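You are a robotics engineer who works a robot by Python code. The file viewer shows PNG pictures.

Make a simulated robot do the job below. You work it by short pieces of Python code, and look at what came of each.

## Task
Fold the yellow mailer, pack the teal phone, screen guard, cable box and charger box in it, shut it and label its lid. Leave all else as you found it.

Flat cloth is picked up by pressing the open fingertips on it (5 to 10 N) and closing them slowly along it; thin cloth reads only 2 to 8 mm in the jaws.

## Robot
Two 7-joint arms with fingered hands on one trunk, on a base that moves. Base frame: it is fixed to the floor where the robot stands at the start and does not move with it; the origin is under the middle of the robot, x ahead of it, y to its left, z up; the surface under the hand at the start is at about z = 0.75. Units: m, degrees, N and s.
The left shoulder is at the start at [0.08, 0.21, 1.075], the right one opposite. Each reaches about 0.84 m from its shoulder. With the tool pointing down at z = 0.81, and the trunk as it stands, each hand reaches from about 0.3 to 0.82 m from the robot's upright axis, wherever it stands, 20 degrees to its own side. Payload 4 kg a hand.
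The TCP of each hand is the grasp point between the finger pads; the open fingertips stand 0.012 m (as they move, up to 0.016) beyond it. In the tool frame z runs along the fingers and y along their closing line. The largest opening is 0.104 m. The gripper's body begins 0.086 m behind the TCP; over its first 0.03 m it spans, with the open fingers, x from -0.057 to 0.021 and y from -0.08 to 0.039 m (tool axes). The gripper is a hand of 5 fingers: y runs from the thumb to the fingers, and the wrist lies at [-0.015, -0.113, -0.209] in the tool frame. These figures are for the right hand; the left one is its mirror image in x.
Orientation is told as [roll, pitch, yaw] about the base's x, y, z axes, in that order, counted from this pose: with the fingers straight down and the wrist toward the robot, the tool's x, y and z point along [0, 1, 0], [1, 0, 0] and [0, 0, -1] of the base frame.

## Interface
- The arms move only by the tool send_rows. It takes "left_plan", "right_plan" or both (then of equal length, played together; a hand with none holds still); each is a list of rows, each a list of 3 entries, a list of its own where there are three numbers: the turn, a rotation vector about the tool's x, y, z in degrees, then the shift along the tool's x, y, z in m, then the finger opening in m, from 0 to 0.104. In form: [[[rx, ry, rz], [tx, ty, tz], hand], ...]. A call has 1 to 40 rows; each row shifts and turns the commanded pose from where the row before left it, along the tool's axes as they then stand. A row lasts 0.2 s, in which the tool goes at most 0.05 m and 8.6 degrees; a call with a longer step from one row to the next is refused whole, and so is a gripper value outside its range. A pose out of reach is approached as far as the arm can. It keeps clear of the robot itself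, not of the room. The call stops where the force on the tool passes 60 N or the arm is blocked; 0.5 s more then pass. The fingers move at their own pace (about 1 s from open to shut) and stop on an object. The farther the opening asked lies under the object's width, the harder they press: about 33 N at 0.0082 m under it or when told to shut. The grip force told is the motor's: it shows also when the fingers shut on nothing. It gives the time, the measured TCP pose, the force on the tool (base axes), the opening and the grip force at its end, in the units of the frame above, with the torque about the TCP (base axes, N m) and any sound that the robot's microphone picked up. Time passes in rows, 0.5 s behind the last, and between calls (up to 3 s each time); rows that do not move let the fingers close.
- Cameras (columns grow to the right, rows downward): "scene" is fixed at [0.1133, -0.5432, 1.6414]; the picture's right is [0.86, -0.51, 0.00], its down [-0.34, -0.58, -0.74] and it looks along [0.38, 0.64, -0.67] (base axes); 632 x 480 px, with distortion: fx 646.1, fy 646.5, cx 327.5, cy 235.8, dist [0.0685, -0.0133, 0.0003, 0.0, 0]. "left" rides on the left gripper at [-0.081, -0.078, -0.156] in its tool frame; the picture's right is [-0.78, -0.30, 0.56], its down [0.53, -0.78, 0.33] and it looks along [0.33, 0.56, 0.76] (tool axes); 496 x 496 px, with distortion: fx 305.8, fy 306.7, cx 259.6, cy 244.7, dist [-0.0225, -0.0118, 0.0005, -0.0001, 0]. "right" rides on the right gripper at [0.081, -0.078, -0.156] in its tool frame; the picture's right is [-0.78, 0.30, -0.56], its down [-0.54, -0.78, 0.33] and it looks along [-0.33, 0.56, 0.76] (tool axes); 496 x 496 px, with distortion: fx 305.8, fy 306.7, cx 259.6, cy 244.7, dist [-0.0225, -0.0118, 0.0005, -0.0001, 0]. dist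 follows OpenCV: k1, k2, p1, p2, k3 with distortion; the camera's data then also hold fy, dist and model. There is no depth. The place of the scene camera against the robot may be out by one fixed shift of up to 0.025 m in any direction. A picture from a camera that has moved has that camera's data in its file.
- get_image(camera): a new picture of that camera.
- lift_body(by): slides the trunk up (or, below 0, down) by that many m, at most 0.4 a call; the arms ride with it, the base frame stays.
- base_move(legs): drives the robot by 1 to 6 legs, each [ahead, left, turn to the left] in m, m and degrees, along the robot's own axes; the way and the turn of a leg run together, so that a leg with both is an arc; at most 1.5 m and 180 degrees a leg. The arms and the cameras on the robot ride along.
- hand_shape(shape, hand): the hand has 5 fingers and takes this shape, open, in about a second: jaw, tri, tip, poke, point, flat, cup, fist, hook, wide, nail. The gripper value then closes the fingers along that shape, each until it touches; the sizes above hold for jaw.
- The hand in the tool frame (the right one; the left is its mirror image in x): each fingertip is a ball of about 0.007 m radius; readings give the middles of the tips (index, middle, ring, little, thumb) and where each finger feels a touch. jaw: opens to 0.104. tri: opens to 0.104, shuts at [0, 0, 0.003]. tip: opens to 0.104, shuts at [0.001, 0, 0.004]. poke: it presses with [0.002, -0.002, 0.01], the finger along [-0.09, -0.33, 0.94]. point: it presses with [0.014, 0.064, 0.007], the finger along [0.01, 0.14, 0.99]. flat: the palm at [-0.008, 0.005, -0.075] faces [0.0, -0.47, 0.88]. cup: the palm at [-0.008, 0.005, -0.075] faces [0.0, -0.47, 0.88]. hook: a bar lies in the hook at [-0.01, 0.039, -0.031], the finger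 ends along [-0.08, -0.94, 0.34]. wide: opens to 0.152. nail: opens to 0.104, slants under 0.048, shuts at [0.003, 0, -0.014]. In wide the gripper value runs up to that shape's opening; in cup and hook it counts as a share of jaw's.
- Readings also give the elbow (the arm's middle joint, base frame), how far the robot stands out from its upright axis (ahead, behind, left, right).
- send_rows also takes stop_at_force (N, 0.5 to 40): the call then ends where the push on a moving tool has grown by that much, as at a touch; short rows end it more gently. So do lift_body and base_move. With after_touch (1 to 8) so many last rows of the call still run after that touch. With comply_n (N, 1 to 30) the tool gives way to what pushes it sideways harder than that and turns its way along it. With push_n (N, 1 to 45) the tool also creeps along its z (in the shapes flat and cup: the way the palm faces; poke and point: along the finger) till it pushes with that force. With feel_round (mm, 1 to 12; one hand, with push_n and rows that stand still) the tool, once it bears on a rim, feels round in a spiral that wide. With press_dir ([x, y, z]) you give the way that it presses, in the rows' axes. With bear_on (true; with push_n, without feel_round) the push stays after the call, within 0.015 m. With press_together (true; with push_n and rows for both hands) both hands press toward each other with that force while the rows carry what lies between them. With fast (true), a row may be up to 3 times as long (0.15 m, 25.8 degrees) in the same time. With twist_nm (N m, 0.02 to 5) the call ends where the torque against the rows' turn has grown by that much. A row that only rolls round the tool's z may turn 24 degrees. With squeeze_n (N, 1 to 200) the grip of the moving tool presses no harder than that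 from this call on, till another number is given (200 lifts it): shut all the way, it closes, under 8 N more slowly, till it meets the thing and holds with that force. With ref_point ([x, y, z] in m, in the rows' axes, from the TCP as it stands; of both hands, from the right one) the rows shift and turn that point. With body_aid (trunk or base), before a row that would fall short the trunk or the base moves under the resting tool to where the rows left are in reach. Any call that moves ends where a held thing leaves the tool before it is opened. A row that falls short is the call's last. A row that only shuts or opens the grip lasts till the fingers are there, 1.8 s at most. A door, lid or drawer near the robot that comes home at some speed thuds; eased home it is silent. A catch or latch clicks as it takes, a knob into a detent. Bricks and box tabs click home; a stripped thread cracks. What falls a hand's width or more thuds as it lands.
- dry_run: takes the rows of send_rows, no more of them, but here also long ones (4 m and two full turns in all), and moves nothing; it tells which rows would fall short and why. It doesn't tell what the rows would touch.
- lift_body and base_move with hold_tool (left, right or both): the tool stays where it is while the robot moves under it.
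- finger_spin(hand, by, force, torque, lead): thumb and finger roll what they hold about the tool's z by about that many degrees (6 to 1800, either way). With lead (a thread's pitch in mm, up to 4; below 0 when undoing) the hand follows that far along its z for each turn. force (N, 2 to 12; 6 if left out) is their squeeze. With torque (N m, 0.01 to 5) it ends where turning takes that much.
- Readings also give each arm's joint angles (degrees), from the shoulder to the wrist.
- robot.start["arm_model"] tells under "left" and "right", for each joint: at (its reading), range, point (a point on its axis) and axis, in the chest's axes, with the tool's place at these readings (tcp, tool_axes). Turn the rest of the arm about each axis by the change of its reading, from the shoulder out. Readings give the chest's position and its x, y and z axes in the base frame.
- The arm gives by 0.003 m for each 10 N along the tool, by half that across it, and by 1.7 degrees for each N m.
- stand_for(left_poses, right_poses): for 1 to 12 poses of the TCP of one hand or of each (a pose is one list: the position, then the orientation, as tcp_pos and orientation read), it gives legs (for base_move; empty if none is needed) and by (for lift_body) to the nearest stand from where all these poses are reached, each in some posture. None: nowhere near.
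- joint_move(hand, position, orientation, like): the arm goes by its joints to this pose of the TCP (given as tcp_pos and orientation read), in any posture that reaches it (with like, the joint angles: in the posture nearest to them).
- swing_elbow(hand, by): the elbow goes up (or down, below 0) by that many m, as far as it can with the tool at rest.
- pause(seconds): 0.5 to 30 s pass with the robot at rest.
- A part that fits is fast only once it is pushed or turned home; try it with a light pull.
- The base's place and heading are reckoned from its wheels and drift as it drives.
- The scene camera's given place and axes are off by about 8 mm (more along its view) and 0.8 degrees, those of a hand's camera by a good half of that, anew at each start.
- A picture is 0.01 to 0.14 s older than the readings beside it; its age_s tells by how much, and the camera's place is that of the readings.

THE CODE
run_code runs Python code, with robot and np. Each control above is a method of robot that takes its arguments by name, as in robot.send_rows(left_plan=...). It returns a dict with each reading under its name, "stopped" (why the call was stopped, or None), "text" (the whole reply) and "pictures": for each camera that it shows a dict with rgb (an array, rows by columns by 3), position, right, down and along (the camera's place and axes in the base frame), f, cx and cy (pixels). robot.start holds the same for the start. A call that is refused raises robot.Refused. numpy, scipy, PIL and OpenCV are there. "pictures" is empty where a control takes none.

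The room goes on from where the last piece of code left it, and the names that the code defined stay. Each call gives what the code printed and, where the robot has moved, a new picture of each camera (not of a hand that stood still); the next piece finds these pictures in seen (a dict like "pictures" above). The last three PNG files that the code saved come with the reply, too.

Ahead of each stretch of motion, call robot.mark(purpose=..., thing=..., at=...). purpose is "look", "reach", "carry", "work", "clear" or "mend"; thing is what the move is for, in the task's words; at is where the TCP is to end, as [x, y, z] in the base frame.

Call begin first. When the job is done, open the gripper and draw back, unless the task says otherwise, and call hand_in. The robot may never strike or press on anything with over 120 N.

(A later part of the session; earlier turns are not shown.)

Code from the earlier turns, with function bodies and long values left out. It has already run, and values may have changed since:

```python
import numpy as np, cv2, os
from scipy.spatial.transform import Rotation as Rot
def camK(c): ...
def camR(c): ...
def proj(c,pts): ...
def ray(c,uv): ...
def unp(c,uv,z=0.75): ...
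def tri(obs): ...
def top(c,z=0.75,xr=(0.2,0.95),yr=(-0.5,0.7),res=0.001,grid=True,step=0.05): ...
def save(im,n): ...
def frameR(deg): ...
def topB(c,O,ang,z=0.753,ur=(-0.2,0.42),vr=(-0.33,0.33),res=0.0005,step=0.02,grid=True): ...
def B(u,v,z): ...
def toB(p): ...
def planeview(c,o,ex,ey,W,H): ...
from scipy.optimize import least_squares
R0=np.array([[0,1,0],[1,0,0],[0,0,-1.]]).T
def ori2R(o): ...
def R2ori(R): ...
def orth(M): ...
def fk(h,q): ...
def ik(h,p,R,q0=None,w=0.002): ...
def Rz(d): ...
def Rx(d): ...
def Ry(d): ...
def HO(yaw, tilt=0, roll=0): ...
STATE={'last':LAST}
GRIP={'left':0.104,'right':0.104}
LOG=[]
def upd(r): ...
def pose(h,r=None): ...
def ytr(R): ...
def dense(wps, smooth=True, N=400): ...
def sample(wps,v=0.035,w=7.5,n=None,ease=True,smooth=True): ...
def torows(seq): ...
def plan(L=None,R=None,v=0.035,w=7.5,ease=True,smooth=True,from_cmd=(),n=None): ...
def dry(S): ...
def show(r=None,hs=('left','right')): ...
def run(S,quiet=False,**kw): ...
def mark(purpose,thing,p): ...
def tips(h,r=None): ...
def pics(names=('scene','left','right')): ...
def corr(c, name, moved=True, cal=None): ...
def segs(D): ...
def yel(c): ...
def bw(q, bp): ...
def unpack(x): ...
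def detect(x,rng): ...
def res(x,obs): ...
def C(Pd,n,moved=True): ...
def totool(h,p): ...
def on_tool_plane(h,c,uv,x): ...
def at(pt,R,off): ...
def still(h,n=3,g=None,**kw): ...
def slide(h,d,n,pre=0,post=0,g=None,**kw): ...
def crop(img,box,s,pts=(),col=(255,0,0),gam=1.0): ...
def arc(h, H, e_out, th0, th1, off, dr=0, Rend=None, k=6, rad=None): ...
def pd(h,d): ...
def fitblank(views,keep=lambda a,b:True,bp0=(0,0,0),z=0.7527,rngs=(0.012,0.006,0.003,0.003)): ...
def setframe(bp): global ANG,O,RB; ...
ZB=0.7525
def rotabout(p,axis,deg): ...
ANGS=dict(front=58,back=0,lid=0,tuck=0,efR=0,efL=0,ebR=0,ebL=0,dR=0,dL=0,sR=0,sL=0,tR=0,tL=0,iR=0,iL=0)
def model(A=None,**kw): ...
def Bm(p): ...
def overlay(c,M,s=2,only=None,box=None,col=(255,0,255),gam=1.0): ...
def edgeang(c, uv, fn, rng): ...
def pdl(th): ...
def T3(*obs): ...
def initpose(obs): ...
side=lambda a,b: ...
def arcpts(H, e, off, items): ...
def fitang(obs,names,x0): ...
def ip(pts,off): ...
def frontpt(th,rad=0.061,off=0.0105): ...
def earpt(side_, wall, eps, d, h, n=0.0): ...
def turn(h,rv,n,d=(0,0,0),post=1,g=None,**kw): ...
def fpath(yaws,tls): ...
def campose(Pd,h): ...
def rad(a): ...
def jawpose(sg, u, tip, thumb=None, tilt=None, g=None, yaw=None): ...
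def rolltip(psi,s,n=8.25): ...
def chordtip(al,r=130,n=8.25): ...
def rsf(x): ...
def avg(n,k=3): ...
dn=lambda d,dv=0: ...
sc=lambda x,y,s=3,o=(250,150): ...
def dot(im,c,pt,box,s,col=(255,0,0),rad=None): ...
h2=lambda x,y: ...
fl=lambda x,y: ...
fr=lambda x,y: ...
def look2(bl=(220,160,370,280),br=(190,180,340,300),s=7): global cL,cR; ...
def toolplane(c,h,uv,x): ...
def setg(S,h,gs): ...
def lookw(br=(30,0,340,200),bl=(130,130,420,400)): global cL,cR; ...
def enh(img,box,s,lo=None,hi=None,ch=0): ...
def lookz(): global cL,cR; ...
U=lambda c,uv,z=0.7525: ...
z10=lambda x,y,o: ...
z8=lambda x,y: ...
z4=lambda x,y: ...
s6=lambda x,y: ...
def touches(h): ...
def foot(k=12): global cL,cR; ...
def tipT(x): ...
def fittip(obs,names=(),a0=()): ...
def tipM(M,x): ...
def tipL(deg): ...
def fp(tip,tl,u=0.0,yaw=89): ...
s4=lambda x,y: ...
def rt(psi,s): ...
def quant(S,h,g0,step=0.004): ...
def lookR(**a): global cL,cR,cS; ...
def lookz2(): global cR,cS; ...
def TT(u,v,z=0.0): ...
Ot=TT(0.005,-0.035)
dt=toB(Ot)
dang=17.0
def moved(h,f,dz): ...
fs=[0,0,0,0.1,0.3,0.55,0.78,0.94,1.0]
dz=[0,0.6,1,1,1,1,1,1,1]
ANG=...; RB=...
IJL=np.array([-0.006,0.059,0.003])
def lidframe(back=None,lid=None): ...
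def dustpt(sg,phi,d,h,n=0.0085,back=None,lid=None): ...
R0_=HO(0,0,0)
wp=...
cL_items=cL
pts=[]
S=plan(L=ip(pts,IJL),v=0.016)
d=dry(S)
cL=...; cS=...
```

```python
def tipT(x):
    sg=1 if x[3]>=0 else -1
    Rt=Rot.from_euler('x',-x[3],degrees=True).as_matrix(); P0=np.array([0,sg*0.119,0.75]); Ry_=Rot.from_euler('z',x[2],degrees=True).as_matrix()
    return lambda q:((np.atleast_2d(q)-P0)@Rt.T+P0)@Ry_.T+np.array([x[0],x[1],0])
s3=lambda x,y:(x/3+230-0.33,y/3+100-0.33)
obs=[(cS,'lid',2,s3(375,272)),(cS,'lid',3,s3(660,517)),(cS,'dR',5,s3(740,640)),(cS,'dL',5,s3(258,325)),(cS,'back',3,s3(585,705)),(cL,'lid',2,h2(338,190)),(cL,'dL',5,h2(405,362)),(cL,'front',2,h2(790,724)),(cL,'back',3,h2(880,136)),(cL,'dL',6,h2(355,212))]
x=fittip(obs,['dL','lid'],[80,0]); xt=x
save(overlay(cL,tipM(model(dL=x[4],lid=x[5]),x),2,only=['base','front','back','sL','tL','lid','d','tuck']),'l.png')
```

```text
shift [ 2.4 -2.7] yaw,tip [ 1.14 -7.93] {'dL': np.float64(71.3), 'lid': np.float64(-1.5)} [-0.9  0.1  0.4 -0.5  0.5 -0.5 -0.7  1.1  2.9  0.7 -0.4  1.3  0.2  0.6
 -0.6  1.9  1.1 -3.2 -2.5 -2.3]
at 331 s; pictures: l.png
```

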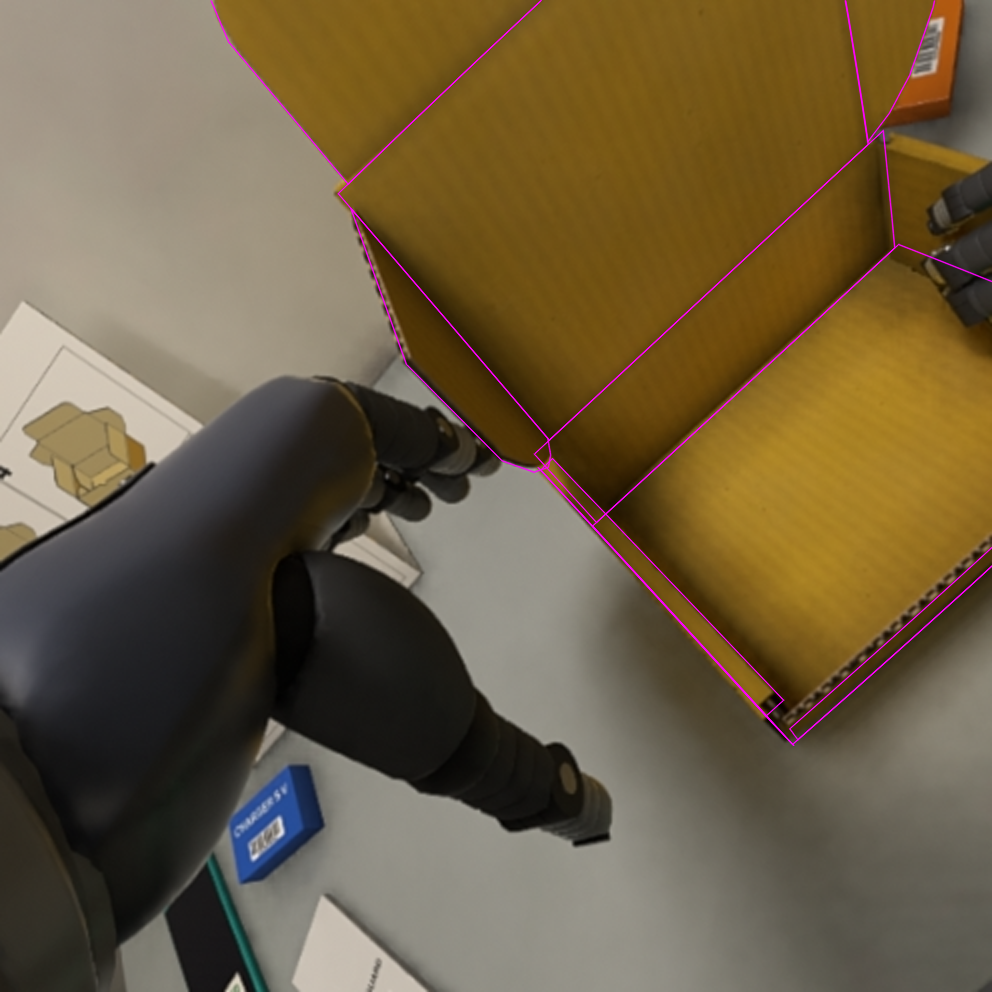

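```python
def tipR(deg):
    P0=np.array([0,-0.120,0.75]); p,R=pose('right'); Rt=Rot.from_euler('x',deg,degrees=True).as_matrix(); return (P0+Rt@(p-P0),Rt@R,0.0)
S=plan(R=[tipR(-9.5)],v=0.02,w=3.2); d=dry(S)
if 'every row is in reach' in d['text']:
    mark('mend','yellow mailer: lay it flat',S['right'][-1][0])
    run(S); show(hs=('left',)); touches('left')
    cS=avg('scene',4); cL=avg('left',3)
    save(overlay(cS,model(dL=100),3,box=(230,100,520,430),only=['base','front','back','sR','tR','tL','lid','d','tuck']),'s.png')
    save(overlay(cL,model(dL=100),2,only=['base','front','back','sL','tL','lid','d','tuck']),'l.png')
```

```text
4 rows; every row is in reach
right fingertips at the last pose, as now bent (base frame): [[0.511, -0.042, 0.749], [0.522, -0.039, 0.761], [0.531, -0.032, 0.773], [0.536, -0.03, 0.792], [0.52, -0.06, 0.758]]
t 332.6 stopped: None
right p [  13.8 -107.2  767. ] ytr [ 89.6  -1.3 -40.9] F [-2.6 -6.9 30.3] M [ 0.15  0.88 -0.07] g 0.0115 13.8 q [-91 -50  46 101  50 -16 -72] elb [-0.31 -0.42  1.04]
   >> left_touch: [[-0.0122, 0.0612, 0.0028], -, -, -, -]
   >> right_touch: [[0.0078, 0.0057, 0.0072], [-0.0108, 0.0037, 0.0024], -, -, [-0.0046, -0.0061, 0.0004]]
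   >> right joints allow a turn about the tool's z of: [240.0, -70.0]
t 332.6 stopped: None
left p [-18.5 130.9 927.3] ytr [-15.   -0.   -0.2] F [-0.5  1.2 -0.8] M [0.01 0.04 0.11] g 0.0987 0.1 q [ 86 -48 -82 128 -25 -83 -44] elb [-0.35  0.01  1.02]
   >> left_touch: [[-0.0122, 0.0612, 0.0028], -, -, -, -]
   >> right_touch: [[0.0078, 0.0057, 0.0072], [-0.0108, 0.0037, 0.0024], -, -, [-0.0046, -0.0061, 0.0004]]
   >> right joints allow a turn about the tool's z of: [240.0, -70.0]
touch [[37.4, 103.2, 924.5], None, None, None, None]
at 333 s; pictures: scene, right, s.png, l.png
```

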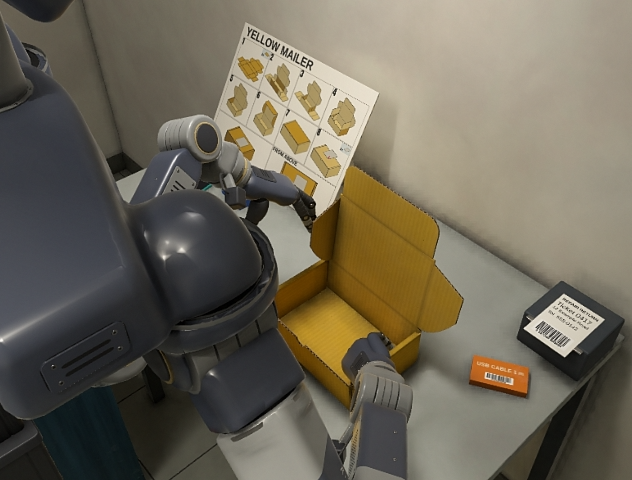

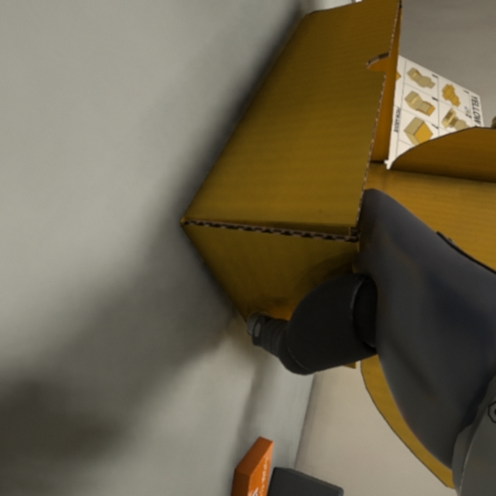

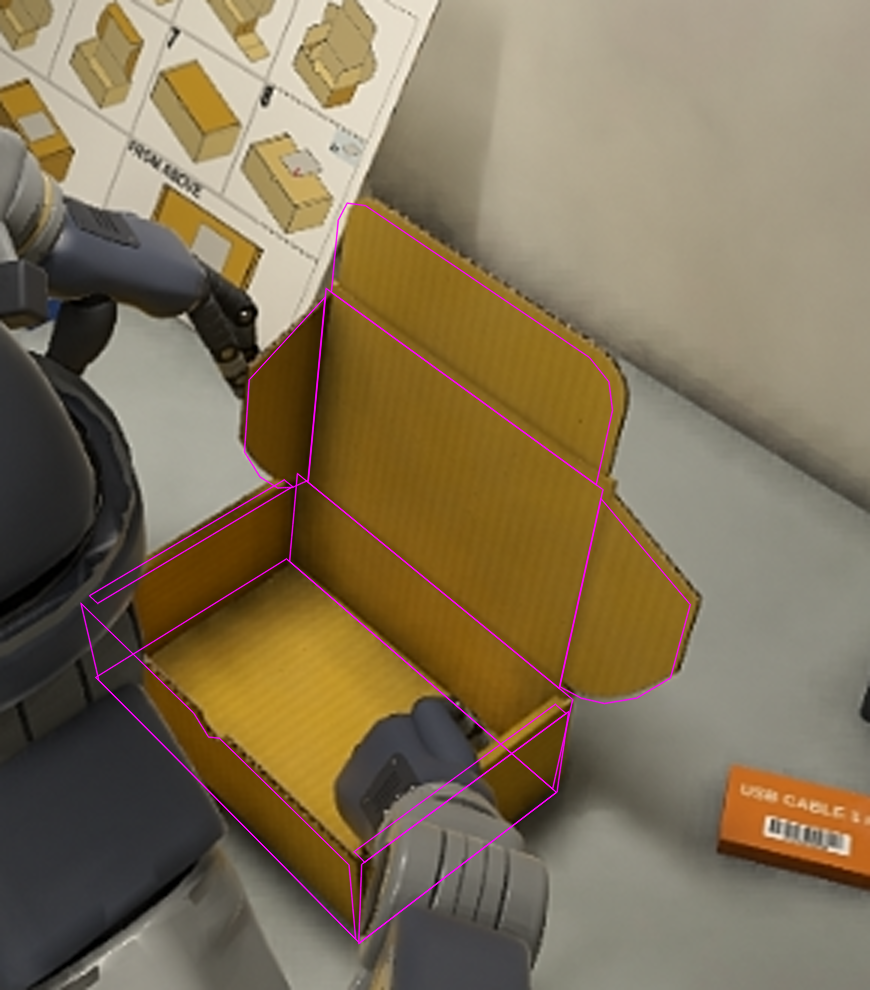

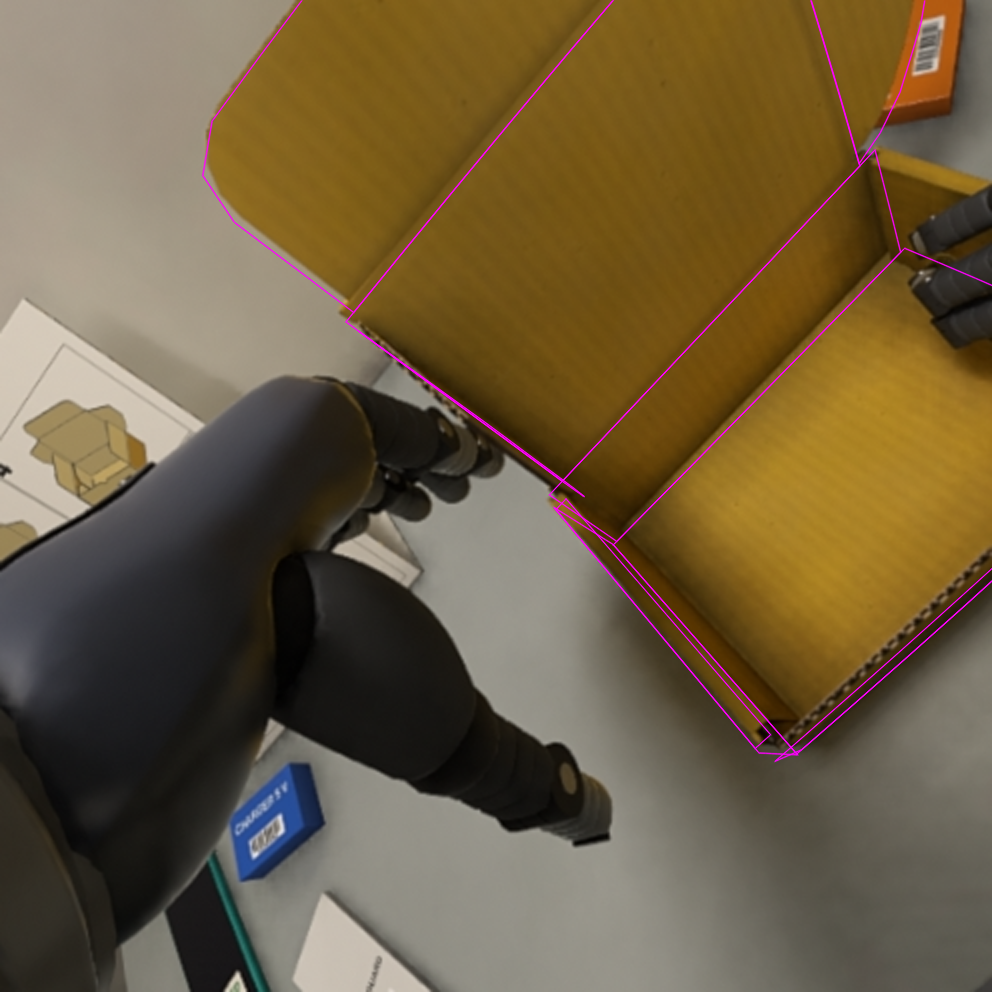

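```python
obs=[(cS,'lid',2,s3(333,285)),(cS,'lid',3,s3(615,483)),(cS,'dR',5,s3(701,600)),(cS,'back',3,s3(570,700)),(cL,'lid',2,h2(343,313)),(cL,'front',2,h2(785,743)),(cL,'back',3,h2(868,152))]
x=fittip(obs,['lid'],[0])
setframe(np.r_[RB[:2,:2]@x[:2],np.radians(x[2])])
save(crop(cL_items['rgb'],(95,350,265,496),7,gam=0.8),'l.png')
save(crop(cL['rgb'],(60,370,230,496),7,gam=0.8),'l2.png')
print(list(robot.start['pictures'].keys()))
cS0=C(robot.start['pictures'],'scene',False) if True else None
save(crop(cS0['rgb'],(130,140,290,260),7,gam=0.8),'s.png')
```

```text
shift [ 2.7 -3. ] yaw,tip [ 1.08 -0.11] {'lid': np.float64(-1.3)} [-0.3  0.2 -0.   0.2  0.7 -0.8  3.4 -1.4  0.6 -0.  -1.5  3.9 -0.  -4.2]
frame [0.48706664 0.05368051] 11.103179523175923
['scene', 'right', 'left']
at 333 s; pictures: l.png, l2.png, s.png
```

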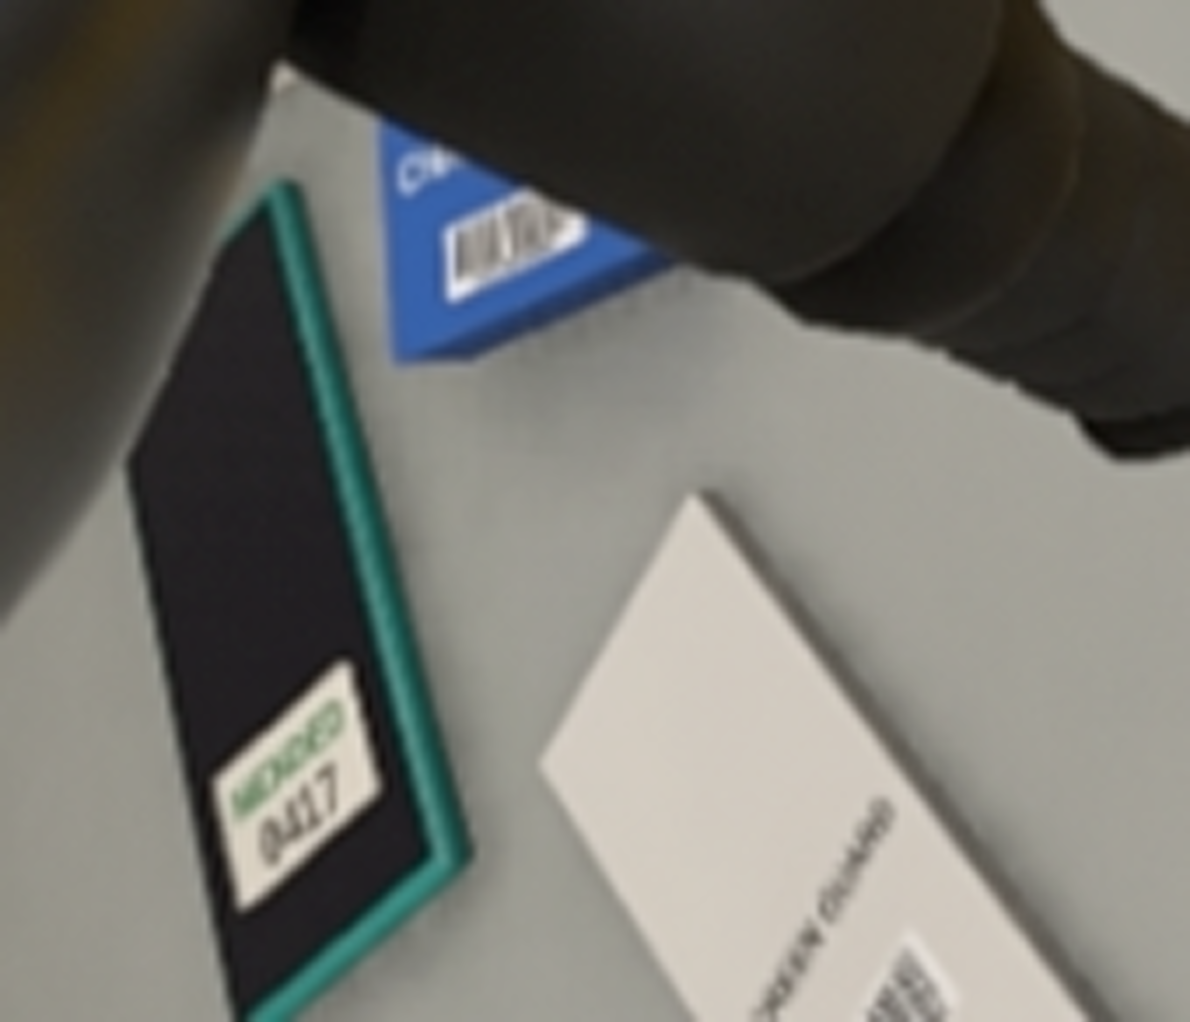

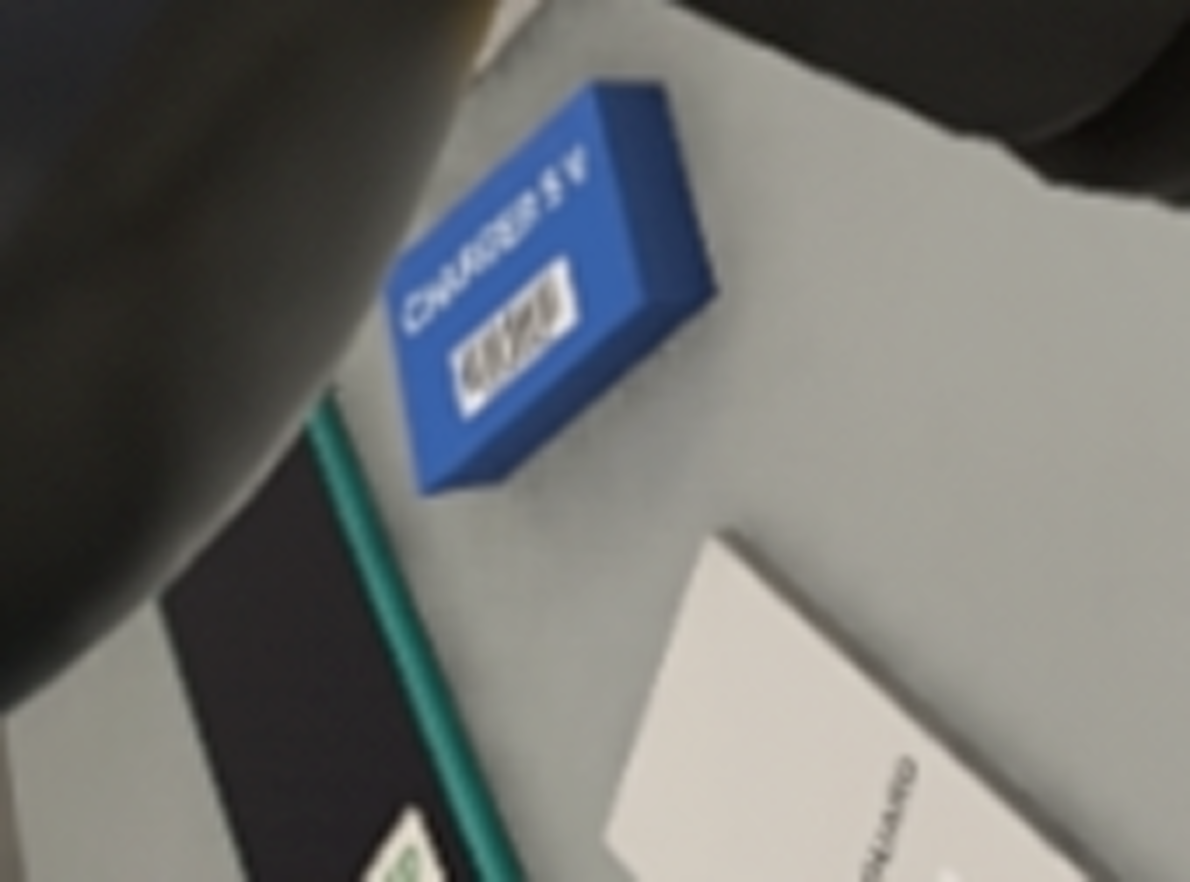

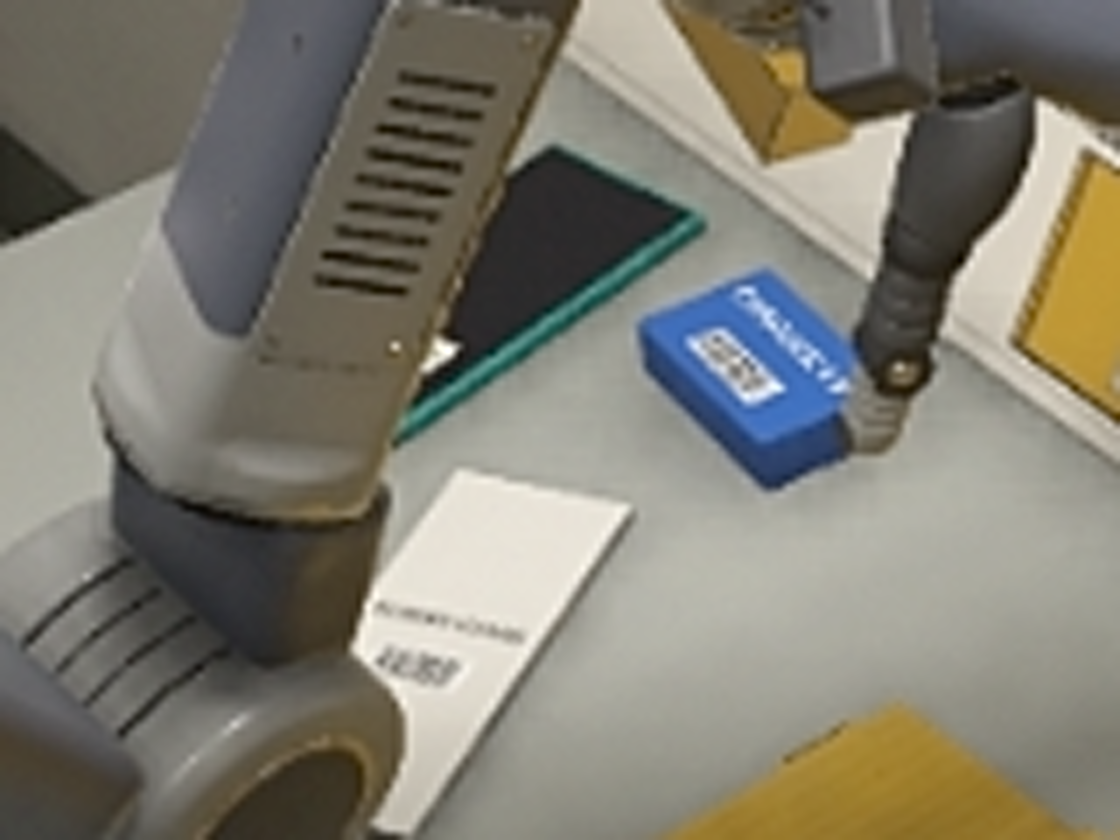

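```python
a7=lambda x,y:(x/7+95-0.43,y/7+350-0.43); b7=lambda x,y:(x/7+60-0.43,y/7+370-0.43); s7=lambda x,y:(x/7+130-0.43,y/7+140-0.43)
print('phone far right top'); T3((cL_items,a7(275,190)),(cS0,s7(700,213)))
print('phone near right top', U(cL_items,a7(440,862),0.759),' bottom',U(cL_items,a7(472,858),0.751))
print('phone far left', U(cS0,s7(553,145),0.759), 'far right',U(cS0,s7(700,213),0.759),U(cL_items,a7(275,190),0.759), 'left edge pts',U(cL_items,a7(128,470),0.759),U(cL_items,a7(235,1015),0.759))
print('guard far right'); T3((cL_items,a7(693,490)),(cL,b7(712,535)),(cS0,s7(632,507)))
print('guard far left'); T3((cL_items,a7(538,765)),(cL,b7(603,838)),(cS0,s7(460,468)))
print('guard right edge',U(cL_items,a7(1085,1020),0.754),U(cS0,s7(412,832),0.754))
print('charger near left top'); T3((cL_items,a7(397,363)),(cL,b7(420,493)),(cS0,s7(640,325)))
print('charger near right top'); T3((cL,b7(643,302)),(cS0,s7(760,443)))
print('charger far left top'); T3((cL,b7(388,275)),(cS0,s7(765,268)))
print('charger far right', U(cL,b7(593,83),0.775))
```

```text
phone far right top
[153.5 547.  748. ] [[-0.3, -0.1], [-0.0, 0.2]]
phone near right top [  9.5 502.5 759. ]  bottom [  9.  503.4 751. ]
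phone far left [131.4 598.3 759. ] far right [146.2 534.7 759. ] [146.7 531.8 759. ] left edge pts [108.  590.1 759. ] [ -0.  566.1 759. ]
guard far right
[ 49.9 433.9 748.9] [[0.1, -0.2], [-1.0, 1.0], [0.4, 0.5]]
guard far left
[ 19.1 481.7 751.5] [[0.0, -0.6], [-1.0, 1.4], [0.4, 0.5]]
guard right edge [-47.1 371.1 754. ] [-80.3 353.3 754. ]
charger near left top
[ 95.2 491.8 764. ] [[0.1, -0.4], [-0.2, 1.4], [0.6, -0.1]]
charger near right top
[249.2 681.6 515.2] [[0.0, 0.6], [0.5, -0.1]]
charger far left top
[151.8 503.5 751.3] [[-0.4, 1.5], [1.0, 0.0]]
charger far right [128.  398.8 775. ]
at 333 s; pictures: none, as the robot has not moved
```

```python
cS=avg('scene',8)
save(crop(cS['rgb'],(460,345,545,410),12),'s.png')
PH=np.array([0.0705,0.550]); PHA=12.6
def Lto(yaw):
    pts=[]
    for phi,d_,yw in [(70,0.052,-12),(42,0.056,-8)]:
        q=dustpt(1,phi,d_,0.095,0.009,lid=-1)*1000; pts.append((q[0],q[1],q[2],HO(yw,0,0)))
    w=ip(pts,IJL)+[(np.array([0.008,0.235,0.925]),HO(0.0+0.05*yaw,0,0)),(np.array([0.035,0.40,0.90]),HO(yaw*0.55,0,0)),(np.array([PH[0],PH[1],0.845]),HO(yaw,0,0))]
    return w
for yaw in (102.6,-77.4):
    S=plan(L=Lto(yaw),v=0.04); setg(S,'left',lambda i:GRIP['left']); d=dry(S)
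```

```text
17 rows; left hand would fall short: row 6, 7, 8, 9, 10, 11, 12, 13, 14, 15, 16, 17 (row 6: joint 1 at its end (1 is at the shoulder); short by 0.023 m and 7.0 degrees; another posture of the arm reaches the last pose; with body_aid the robot looks for a place from which the rows are in reach)
left fingertips at the last pose, as now bent (base frame): [[0.436, 0.662, 0.841], [0.42, 0.655, 0.84], [0.404, 0.649, 0.843], [0.393, 0.639, 0.861], [0.477, 0.553, 0.842]]
14 rows; left hand would fall short: row 4, 5, 6, 7, 8, 9, 10, 11 (row 4: joint 1 at its end (1 is at the shoulder); short by 0.025 m and 2.0 degrees; another posture of the arm reaches the last pose; with body_aid the robot looks for a place from which the rows are in reach)
left fingertips at the last pose, as now bent (base frame): [[0.471, 0.551, 0.841], [0.487, 0.558, 0.84], [0.503, 0.564, 0.843], [0.514, 0.574, 0.861], [0.43, 0.66, 0.842]]
at 333 s; pictures: scene, s.png
```

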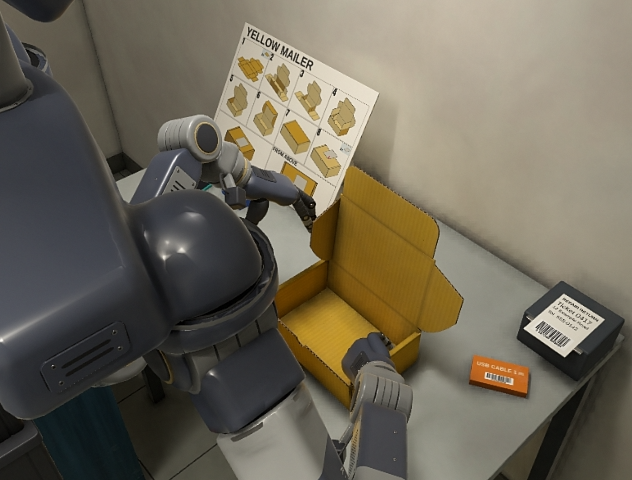

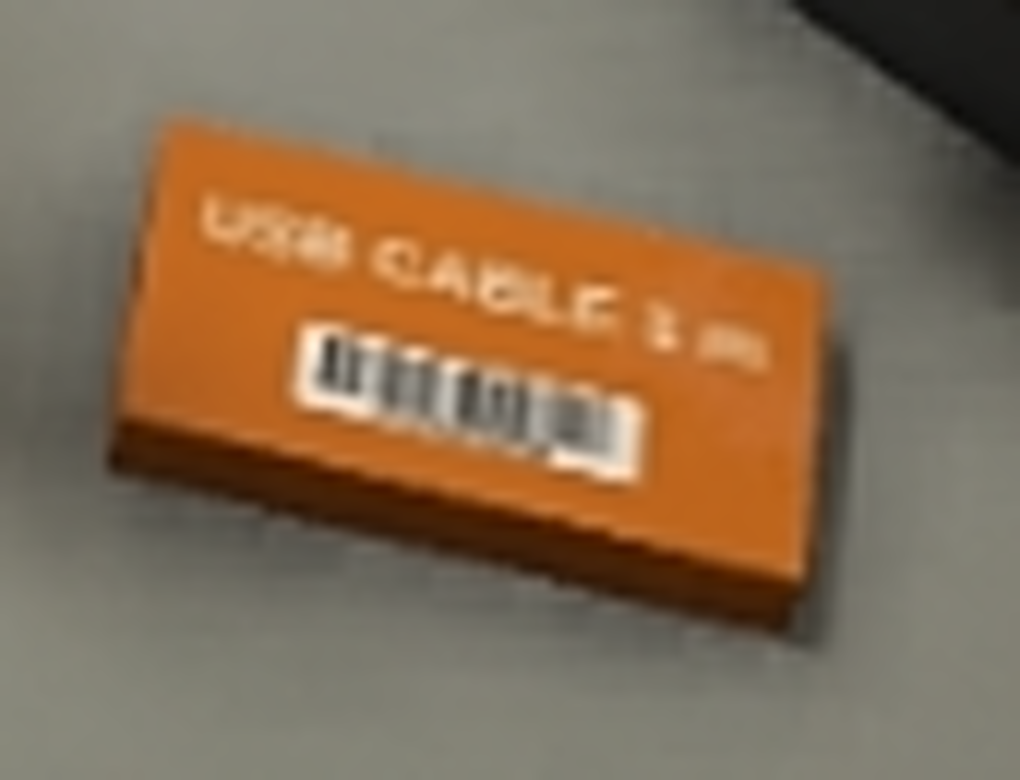

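```python
AM=robot.start['arm_model']
def FK(h,q,r=None):
    r=r or STATE['last']; m=AM[h]; T=np.eye(4); pts=[]
    for i in range(7):
        Rm=Rot.from_rotvec(np.array(m['axis'][i])*np.radians(q[i]-m['at'][i])).as_matrix(); P=np.array(m['point'][i])
        pts.append(T[:3,:3]@P+T[:3,3]); A=np.eye(4); A[:3,:3]=Rm; A[:3,3]=P-Rm@P; T=T@A
    p=T[:3,:3]@np.array(m['tcp'])+T[:3,3]; R=T[:3,:3]@np.array(m['tool_axes']).T
    Cx=np.array(r['chest axes']).T; c0=np.array(r['chest position'])
    return toB(c0+Cx@p),RB.T@Cx@R,toB(np.array(pts)@Cx.T+c0)
def IK(h,p,R,q0,qref=None,wq=0.0003):
    qref=q0 if qref is None else qref; rg=np.array(AM[h]['range'])
    def rs(q):
        p_,R_,_=FK(h,q); return np.r_[(p_-p)*10,Rot.from_matrix(R_@R.T).as_rotvec()*2,(q-np.array(qref))*wq]
    s=least_squares(rs,np.clip(q0,rg[:,0]+2,rg[:,1]-2),bounds=(rg[:,0]+1,rg[:,1]-1)); return s.x,np.linalg.norm(s.fun[:6])
q=np.array(STATE['last']['left_joint angles']); p_,R_,J=FK('left',q); print(np.round(p_*1000),np.round(pose('left')[0]*1000),ytr(R_),np.round(J*1000))
for yaw in (102.6,-77.4):
  for qr in ([30,20,-20,100,20,-90,0],[60,0,-30,90,0,-70,0],[30,0,0,90,0,-70,60]):
    q1,e=IK('left',np.array([PH[0],PH[1],0.80]),HO(yaw),np.array(qr,float)); print(yaw,np.round(q1),round(e,4),np.round(FK('left',q1)[2][3]*1000))
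for qr in ([30,20,-20,100,20,-90,0],[20,0,-20,100,0,-70,0]):
    q1,e=IK('left',np.array([0,0,0.77]),HO(0),np.array(qr,float)); print('box',np.round(q1),round(e,4),np.round(FK('left',q1)[2][3]*1000))
s12=lambda x,y:(x/12+460-0.46,y/12+345-0.46)
for q_ in ((165,120),(830,268),(808,580),(115,418)): print(U(cS,s12(*q_),0.768))
print(U(cS,s12(790,635),0.75),U(cS,s12(108,468),0.75))
```

```text
[-19. 133. 928.] [-19. 134. 927.] [-16.1   0.1  -0.1] [[-323.  246. 1295.]
 [-323.  247. 1225.]
 [-326.  179. 1165.]
 [-356.   22. 1027.]
 [-290.   80. 1070.]
 [-124.  180. 1137.]
 [ -84.  168. 1081.]]
102.6 [ 35.  34. -18.  62. -27. -89.  82.] 0.0004 [-201.  340.  966.]
102.6 [ 37.  35. -23.  62. -24. -90.  83.] 0.0004 [-204.  349.  968.]
102.6 [ 29.  33.  -8.  62. -32. -88.  79.] 0.0003 [-194.  322.  964.]
-77.4 [  47.   67.   -6.    3.   36.  -92. -129.] 0.0472 [-142.  448. 1092.]
-77.4 [  47.   67.   -2.    3.   32.  -92. -129.] 0.0472 [-141.  446. 1092.]
-77.4 [  46.   67.   12.    3.   17.  -93. -130.] 0.0472 [-135.  442. 1093.]
box [ -7.  10. -48.  90. -23. -75.  57.] 0.0004 [-283.  258.  927.]
box [-13.   9. -41.  90. -24. -74.  56.] 0.0004 [-289.  253.  926.]
[ 147.4 -175.4  768. ]
[ 196.1 -250.9  768. ]
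[ 152.  -278.6  768. ]
[ 103.1 -202.6  768. ]
[ 155.9 -277.3  750. ] [ 107.9 -200.7  750. ]
at 333 s; pictures: none, as the robot has not moved
```

```python
w=Lto(102.6)[:2]+[(np.array([-0.005,0.215,0.93]),HO(-8,0,0))]
qa,e=IK('left',w[-1][0],w[-1][1],q); print(np.round(qa),e)
qb,e=IK('left',np.array([PH[0]-0.005,PH[1],0.845]),HO(102.6),np.array([35,34,-18,62,-27,-89,82.])); print(np.round(qb),e)
HP=np.array([[0,0.07,0.005],[0.055,0.065,-0.01],[0,-0.065,0.005],[-0.095,-0.085,-0.156],[0.058,0.04,-0.08]])
for f in np.linspace(0,1,11):
    p_,R_,J=FK('left',qa+(qb-qa)*f); P_=p_+HP@R_.T
    print(round(f,1),np.round(p_*1000),ytr(R_),'maxu',np.round(P_[P_[:,0].argmax()]*1000),'minz',round(P_[:,2].min()*1000),'minv',round(P_[:,1].min()*1000),'elb',np.round(J[3]*1000))
# card plane from the scene picture
c6=lambda x,y:(x/6+200-0.42,y/6+15-0.42)
print('card foot',U(cS,c6(35,778),0.75),U(cS,c6(737,1293),0.75))
print('card top right'); T3((cS,c6(1078,470)),(cL_items,h2(156,130)))
```

```text
[103. -45. -83. 129. -20. -89. -50.] 0.00013830961497169676
[ 35.  35. -18.  69. -27. -96.  77.] 3.474662123771951e-05
0.0 [ -5. 215. 930.] [-8.  0.  0.] maxu [ 67. 260. 940.] minz 925 minv 133 elb [-289.   34. 1015.]
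0.1 [-36. 215. 870.] [ -3.1 -11.6  -2.3] maxu [ 32. 267. 865.] minz 851 minv 130 elb [-317.   61.  988.]
0.2 [-67. 234. 820.] [  5.  -21.6  -0.6] maxu [ -4. 240. 790.] minz 790 minv 139 elb [-339.   95.  965.]
0.3 [-92. 268. 782.] [ 16.8 -28.3   5.1] maxu [-35. 339. 838.] minz 745 minv 163 elb [-352.  134.  948.]
0.4 [-107.  314.  757.] [ 31.4 -30.4  13.1] maxu [-46. 201. 913.] minz 718 minv 201 elb [-355.  175.  934.]
0.5 [-108.  365.  745.] [ 46.2 -27.5  20.2] maxu [-21. 250. 885.] minz 709 minv 250 elb [-349.  216.  927.]
0.6 [-95. 418. 746.] [ 59.4 -21.1  23.6] maxu [ 12. 306. 874.] minz 716 minv 306 elb [-333.  255.  924.]
0.7 [-69. 466. 758.] [ 70.8 -13.3  22.7] maxu [ 51. 363. 881.] minz 737 minv 363 elb [-308.  289.  927.]
0.8 [-32. 507. 779.] [81.5 -6.2 17.8] maxu [ 94. 415. 907.] minz 767 minv 415 elb [-276.  316.  936.]
0.9 [ 14. 535. 809.] [92.1 -1.3  9.8] maxu [137. 458. 949.] minz 803 minv 458 elb [-239.  335.  950.]
1.0 [ 66. 550. 845.] [102.6   0.    0. ] maxu [ 177.  488. 1001.] minz 840 minv 487 elb [-198.  345.  969.]
card foot [169.1 670.4 750. ] [176.6 244.2 750. ]
card top right
[ 323.9  245.2 1016. ] [[-0.2, -0.3], [0.8, -0.1]]
at 333 s; pictures: none, as the robot has not moved
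```

```python
S=plan(L=w,v=0.03); setg(S,'left',lambda i:GRIP['left']); d=dry(S)
if 'every row is in reach' in d['text']:
    mark('clear','yellow mailer: left lid flap',w[-1][0])
    run(S)
    mark('reach','teal phone',(PH[0],PH[1],0.845))
    r=upd(robot.swing_elbow(hand='left',by=-0.12)); show()
    cS=avg('scene',4); cL=avg('left',3)
    save(overlay(cL,model(dL=40,lid=-1),2,only=['base','front','back','sL','tL','lid','d','tuck']),'l.png')
    S=plan(L=[(np.array([0.025,0.39,0.905]),HO(50,0,0)),(np.array([PH[0]-0.003,PH[1],0.835]),HO(102.6,0,0))],v=0.045); dry(S)
```

```text
4 rows; every row is in reach
left fingertips at the last pose, as now bent (base frame): [[0.502, 0.26, 0.927], [0.501, 0.277, 0.926], [0.501, 0.294, 0.929], [0.495, 0.308, 0.947], [0.385, 0.26, 0.928]]
t 333.7 stopped: None
left p [ -4.1 214.9 929. ] ytr [-8.2  0.3 -0.1] F [ 0.2  0.6 -0.5] M [ 0.   -0.04 -0.01] g 0.0991 0.1 q [103 -45 -82 129 -19 -89 -50] elb [-0.29  0.03  1.01]
   >> right_touch: [[0.0072, 0.0056, 0.0056], [-0.011, 0.0046, 0.002], -, -, [-0.0042, -0.0059, 0.0004]]
   >> left joints allow a turn about the tool's z of: [0.0, -110.0]
t 335.1 stopped: None
left p [ -4.3 215.2 928.7] ytr [-8.1  0.1  0. ] F [-0.3 -0.5  1.1] M [ 0.02 -0.01 -0.01] g 0.0991 0.0 q [ 105  -12 -101  129   -2  -95  -17] elb [-0.32  0.19  0.93]
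right p [   9.2 -103.9  766.9] ytr [ 88.3  -1.6 -40.9] F [-1.3 -6.4 29.2] M [ 0.04  0.81 -0.11] g 0.0112 13.7 q [-91 -49  46 101  49 -16 -72] elb [-0.32 -0.41  1.04]
   >> left hand out of reach, approached as far as the arm can: row 1
   >> right_touch: [[0.008, 0.0055, 0.0053], [-0.0111, 0.0034, 0.0022], -, -, [-0.0044, -0.0061, 0.0023]]
16 rows; left hand would fall short: row 4, 5, 6, 7, 8, 9, 10, 11, 12, 13, 14, 15, 16 (row 4: joint 1 at its end (1 is at the shoulder); short by 0.021 m and 7.0 degrees; another posture of the arm reaches the last pose; with body_aid the robot looks for a place from which the rows are in reach)
left fingertips at the last pose, as now bent (base frame): [[0.431, 0.662, 0.832], [0.416, 0.654, 0.831], [0.4, 0.648, 0.834], [0.389, 0.638, 0.853], [0.473, 0.552, 0.834]]
at 335 s; pictures: scene, left, l.png
```

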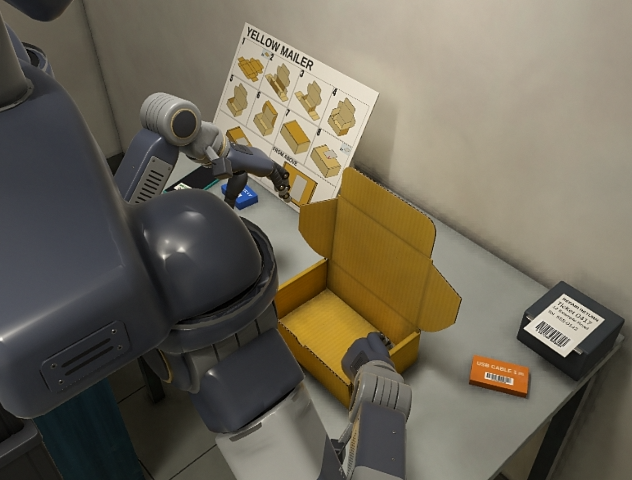

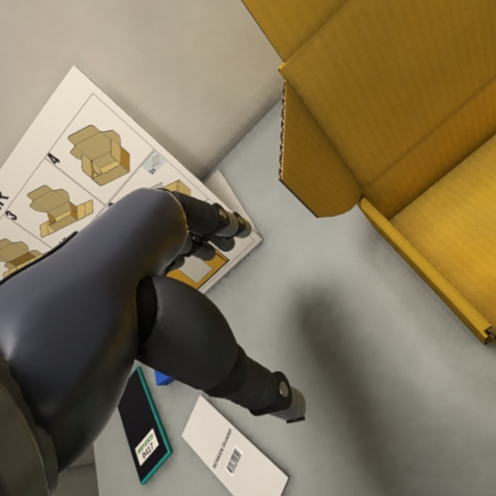

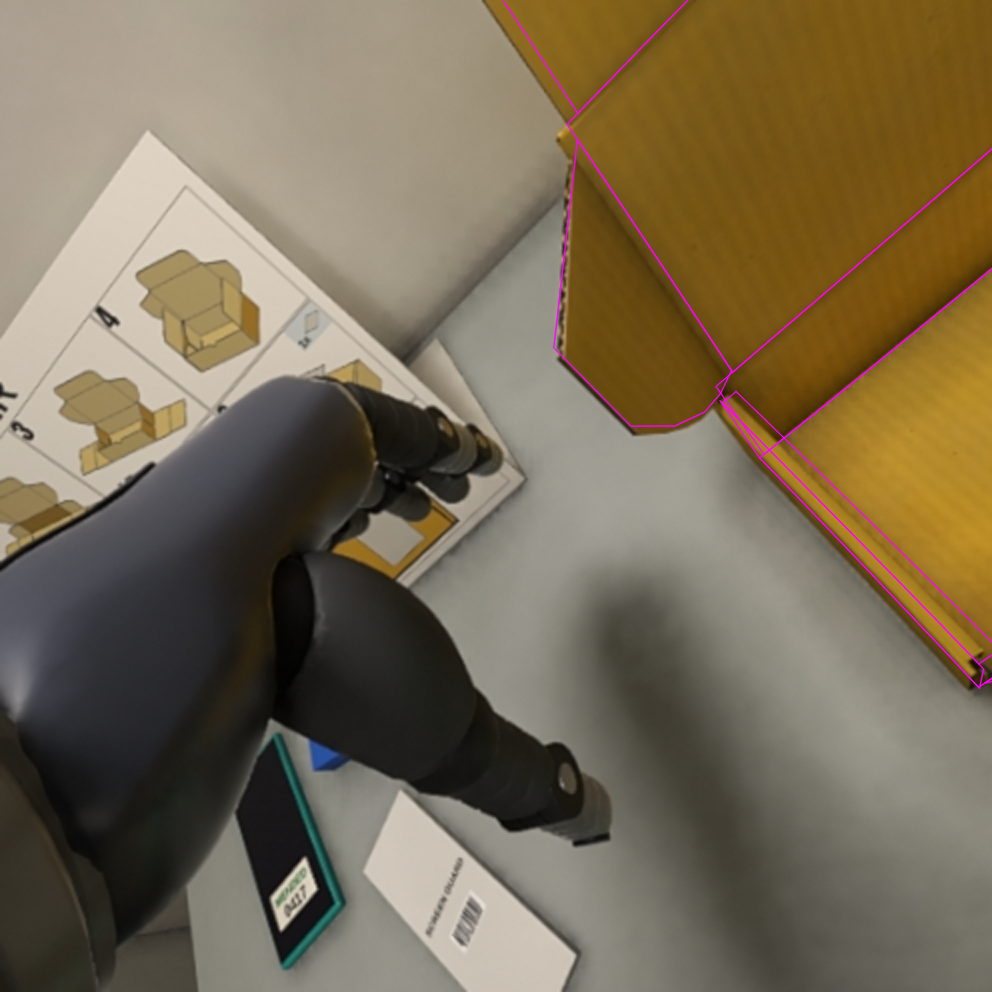

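```python
qa=np.array(STATE['last']['left_joint angles'])
def simj(h,qa,qb,n=11):
    hp=HP*np.array([1 if h=='left' else -1,1,1])
    for f in np.linspace(0,1,n):
        p_,R_,J=FK(h,qa+(qb-qa)*f); P_=p_+hp@R_.T
        print(round(f,1),np.round(p_*1000),ytr(R_),'maxu',np.round(P_[P_[:,0].argmax()]*1000),'minz',round(P_[:,2].min()*1000),'v',round(P_[:,1].min()*1000),round(P_[:,1].max()*1000),'elb',np.round(J[3]*1000))
for qr in ([35,35,-18,69,-27,-96,77.],[60,35,-55,69,-5,-96,90.]):
    qb,e=IK('left',np.array([PH[0]-0.005,PH[1],0.86]),HO(102.6),np.array(qr),wq=0.0001); print(np.round(qb),e); simj('left',qa,qb)
for q_ in ((275,733),(343,905),(286,970)): print('phone',U(cL,h2(*q_),0.757))
for q_ in ((401,790),(364,872),(578,955)): print('guard',U(cL,h2(*q_),0.754))
```

```text
[ 35.  36. -18.  70. -27. -98.  76.] 9.201910791916042e-07
0.0 [ -5. 215. 930.] [-8.   0.2  0. ] maxu [ 67. 260. 941.] minz 925 v 133 267 elb [-325.  188.  931.]
0.1 [-20. 245. 883.] [ 1.6 -8.9  0.3] maxu [ 49. 247. 868.] minz 868 v 147 304 elb [-336.  210.  927.]
0.2 [-33. 282. 847.] [ 12.9 -15.4   3.4] maxu [ 32. 297. 824.] minz 824 v 171 350 elb [-341.  234.  926.]
0.3 [-41. 325. 822.] [ 25.6 -18.6   8.3] maxu [ 17. 354. 795.] minz 795 v 205 402 elb [-340.  259.  926.]
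0.4 [-44. 371. 807.] [ 38.6 -18.2  13.1] maxu [  6. 413. 781.] minz 781 v 246 454 elb [-333.  282.  927.]
0.5 [-39. 417. 803.] [ 51.  -15.2  16.4] maxu [ 34. 293. 944.] minz 780 v 293 502 elb [-320.  304.  930.]
0.6 [-28. 459. 806.] [ 62.5 -10.6  17.1] maxu [ 65. 341. 941.] minz 789 v 341 543 elb [-302.  322.  935.]
0.7 [-11. 495. 816.] [73.1 -5.8 15.3] maxu [ 95. 388. 950.] minz 804 v 388 574 elb [-280.  337.  942.]
0.8 [ 11. 523. 830.] [83.3 -1.9 11.3] maxu [124. 429. 967.] minz 823 v 429 595 elb [-254.  346.  950.]
0.9 [ 37. 542. 845.] [93.2  0.1  5.8] maxu [152. 463. 991.] minz 840 v 463 612 elb [-225.  350.  960.]
1.0 [ 66. 550. 860.] [102.6   0.   -0. ] maxu [ 177.  488. 1016.] minz 855 v 487 618 elb [-195.  347.  972.]
[  54.   44.  -52.   70.   -3. -102.   90.] 5.002636213898288e-06
0.0 [ -5. 215. 930.] [-8.   0.2  0. ] maxu [ 67. 260. 941.] minz 925 v 133 267 elb [-325.  188.  931.]
0.1 [-19. 231. 885.] [-0.3 -8.8 -1.5] maxu [ 50. 230. 870.] minz 870 v 140 291 elb [-336.  215.  927.]
0.2 [-31. 256. 848.] [  9.2 -16.1  -0.2] maxu [ 34. 267. 824.] minz 824 v 157 323 elb [-341.  244.  925.]
0.3 [-40. 289. 819.] [ 20.7 -20.9   3.4] maxu [ 19. 311. 789.] minz 789 v 182 363 elb [-342.  273.  927.]
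0.4 [-43. 327. 799.] [ 33.4 -22.6   8.2] maxu [  8. 362. 767.] minz 767 v 216 408 elb [-337.  302.  930.]
0.5 [-40. 368. 788.] [ 46.5 -21.2  12.6] maxu [ 30. 258. 941.] minz 758 v 258 453 elb [-327.  330.  937.]
0.6 [-30. 411. 786.] [ 58.9 -17.4  15. ] maxu [ 60. 306. 932.] minz 761 v 306 496 elb [-312.  356.  945.]
0.7 [-14. 453. 794.] [ 70.4 -12.2  14.9] maxu [ 92. 355. 935.] minz 774 v 355 534 elb [-293.  378.  956.]
0.8 [  9. 491. 809.] [81.3 -6.9 12.1] maxu [122. 404. 951.] minz 796 v 404 565 elb [-271.  397.  970.]
0.9 [ 35. 524. 832.] [92.  -2.5  6.9] maxu [151. 449. 979.] minz 824 v 449 594 elb [-245.  411.  986.]
1.0 [ 65. 550. 860.] [102.6   0.   -0. ] maxu [ 177.  488. 1016.] minz 855 v 487 618 elb [-217.  420. 1004.]
phone [148.9 534.  757. ]
phone [  6.3 500.1 757. ]
phone [ -7.7 565.8 757. ]
guard [ 46.8 428.8 754. ]
guard [ 16.9 478.2 754. ]
guard [-82.  349.7 754. ]
at 335 s; pictures: none, as the robot has not moved
```

```python
PH=np.array([0.0706,0.5498]); PHA=12.9
tgt=np.array([PH[0]-0.003,PH[1],0.85]); Rp=HO(90+PHA); best=None
for q3 in (40,25,10,-5,-20):
    qb,e=IK('left',tgt,Rp,np.array([25,35,q3,69,-35,-96,70.]),wq=0.0001)
    zs=[FK('left',qa+(qb-qa)*f)[0][2] for f in np.linspace(0,1,21)]
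    print(np.round(qb),round(e,5),round(min(zs)*1000),np.round(FK('left',qb)[2][3]*1000))
    if best is None and False: best=qb
```

```text
[ 11.  36.  22.  69. -48. -88.  66.] 1e-05 824 [-160.  274.  974.]
[ 16.  36.  14.  69. -43. -91.  68.] 0.0 818 [-169.  289.  971.]
[ 21.  35.   5.  69. -39. -93.  71.] 0.0 812 [-176.  304.  969.]
[ 26.  35.  -3.  69. -34. -94.  73.] 0.0 807 [-184.  320.  969.]
[ 32.  35. -12.  69. -30. -96.  75.] 0.0 801 [-190.  335.  970.]
at 335 s; pictures: none, as the robot has not moved
```

```python
qb,e=IK('left',tgt,Rp,np.array([16,36,14,69,-43,-91,68.]),wq=0.0001); simj('left',qa,qb)
def jmove(h,p,R,like=None):
    pos=[float(x) for x in B(*p)]; ori=[float(x) for x in Rot.from_matrix(RB@R@R0.T).as_euler('xyz',degrees=True)]
    assert np.allclose(ori2R(ori),RB@R,atol=1e-6)
    kw={} if like is None else {'like':[float(x) for x in like]}
    r=upd(robot.joint_move(hand=h,position=pos,orientation=ori,**kw)); LOG.append(r); show(r,(h,)); return r
mark('reach','teal phone',tgt)
try:
    jmove('left',tgt,Rp,qb)
    cL=avg('left',4); save(crop(cL['rgb'],(0,0,496,496),2),'l.png')
except robot.Refused as e: print('refused',e)
```

```text
0.0 [ -5. 215. 930.] [-8.   0.2  0. ] maxu [ 67. 260. 941.] minz 925 v 133 267 elb [-325.  188.  931.]
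0.1 [-20. 258. 881.] [ 3.4 -8.9  2. ] maxu [ 48. 262. 865.] minz 865 v 154 316 elb [-337.  209.  928.]
0.2 [-34. 309. 846.] [ 16.3 -14.4   7. ] maxu [ 30. 328. 824.] minz 824 v 187 379 elb [-342.  233.  926.]
0.3 [-42. 365. 825.] [ 29.9 -15.5  13. ] maxu [ 15. 399. 802.] minz 802 v 231 443 elb [-339.  256.  925.]
0.4 [-44. 420. 818.] [ 43.  -13.   17.7] maxu [  9. 281. 954.] minz 798 v 281 503 elb [-328.  278.  927.]
0.5 [-38. 470. 821.] [55.  -8.2 19.7] maxu [ 39. 333. 947.] minz 806 v 333 554 elb [-311.  296.  929.]
0.6 [-26. 512. 831.] [65.9 -2.9 18.6] maxu [ 69. 383. 952.] minz 822 v 383 593 elb [-287.  309.  934.]
0.7 [ -9. 543. 842.] [76.3  1.3 15. ] maxu [ 99. 427. 966.] minz 836 v 427 618 elb [-260.  316.  940.]
0.8 [ 13. 561. 851.] [86.1  3.4  9.9] maxu [127. 460. 983.] minz 842 v 460 631 elb [-229.  315.  948.]
0.9 [ 39. 564. 854.] [95.1  2.9  4.5] maxu [154. 481. 998.] minz 846 v 481 634 elb [-198.  306.  958.]
1.0 [ 68. 550. 850.] [102.9  -0.    0. ] maxu [ 179.  488. 1006.] minz 845 v 486 618 elb [-169.  289.  971.]
t 338.9 stopped: None
left p [ 67.1 550.3 849.9] ytr [ 1.027e+02 -1.000e-01  0.000e+00] F [-0.4 -1.1  0. ] M [0.02 0.01 0.02] g 0.0991 0.0 q [ 17  35  13  70 -42 -91  68] elb [-0.17  0.29  0.97]
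   >> right_touch: [[0.0078, 0.0041, 0.0068], [-0.0109, 0.0025, 0.0015], -, -, [-0.0043, -0.0055, 0.0017]]
at 339 s; pictures: scene, left, l.png
```

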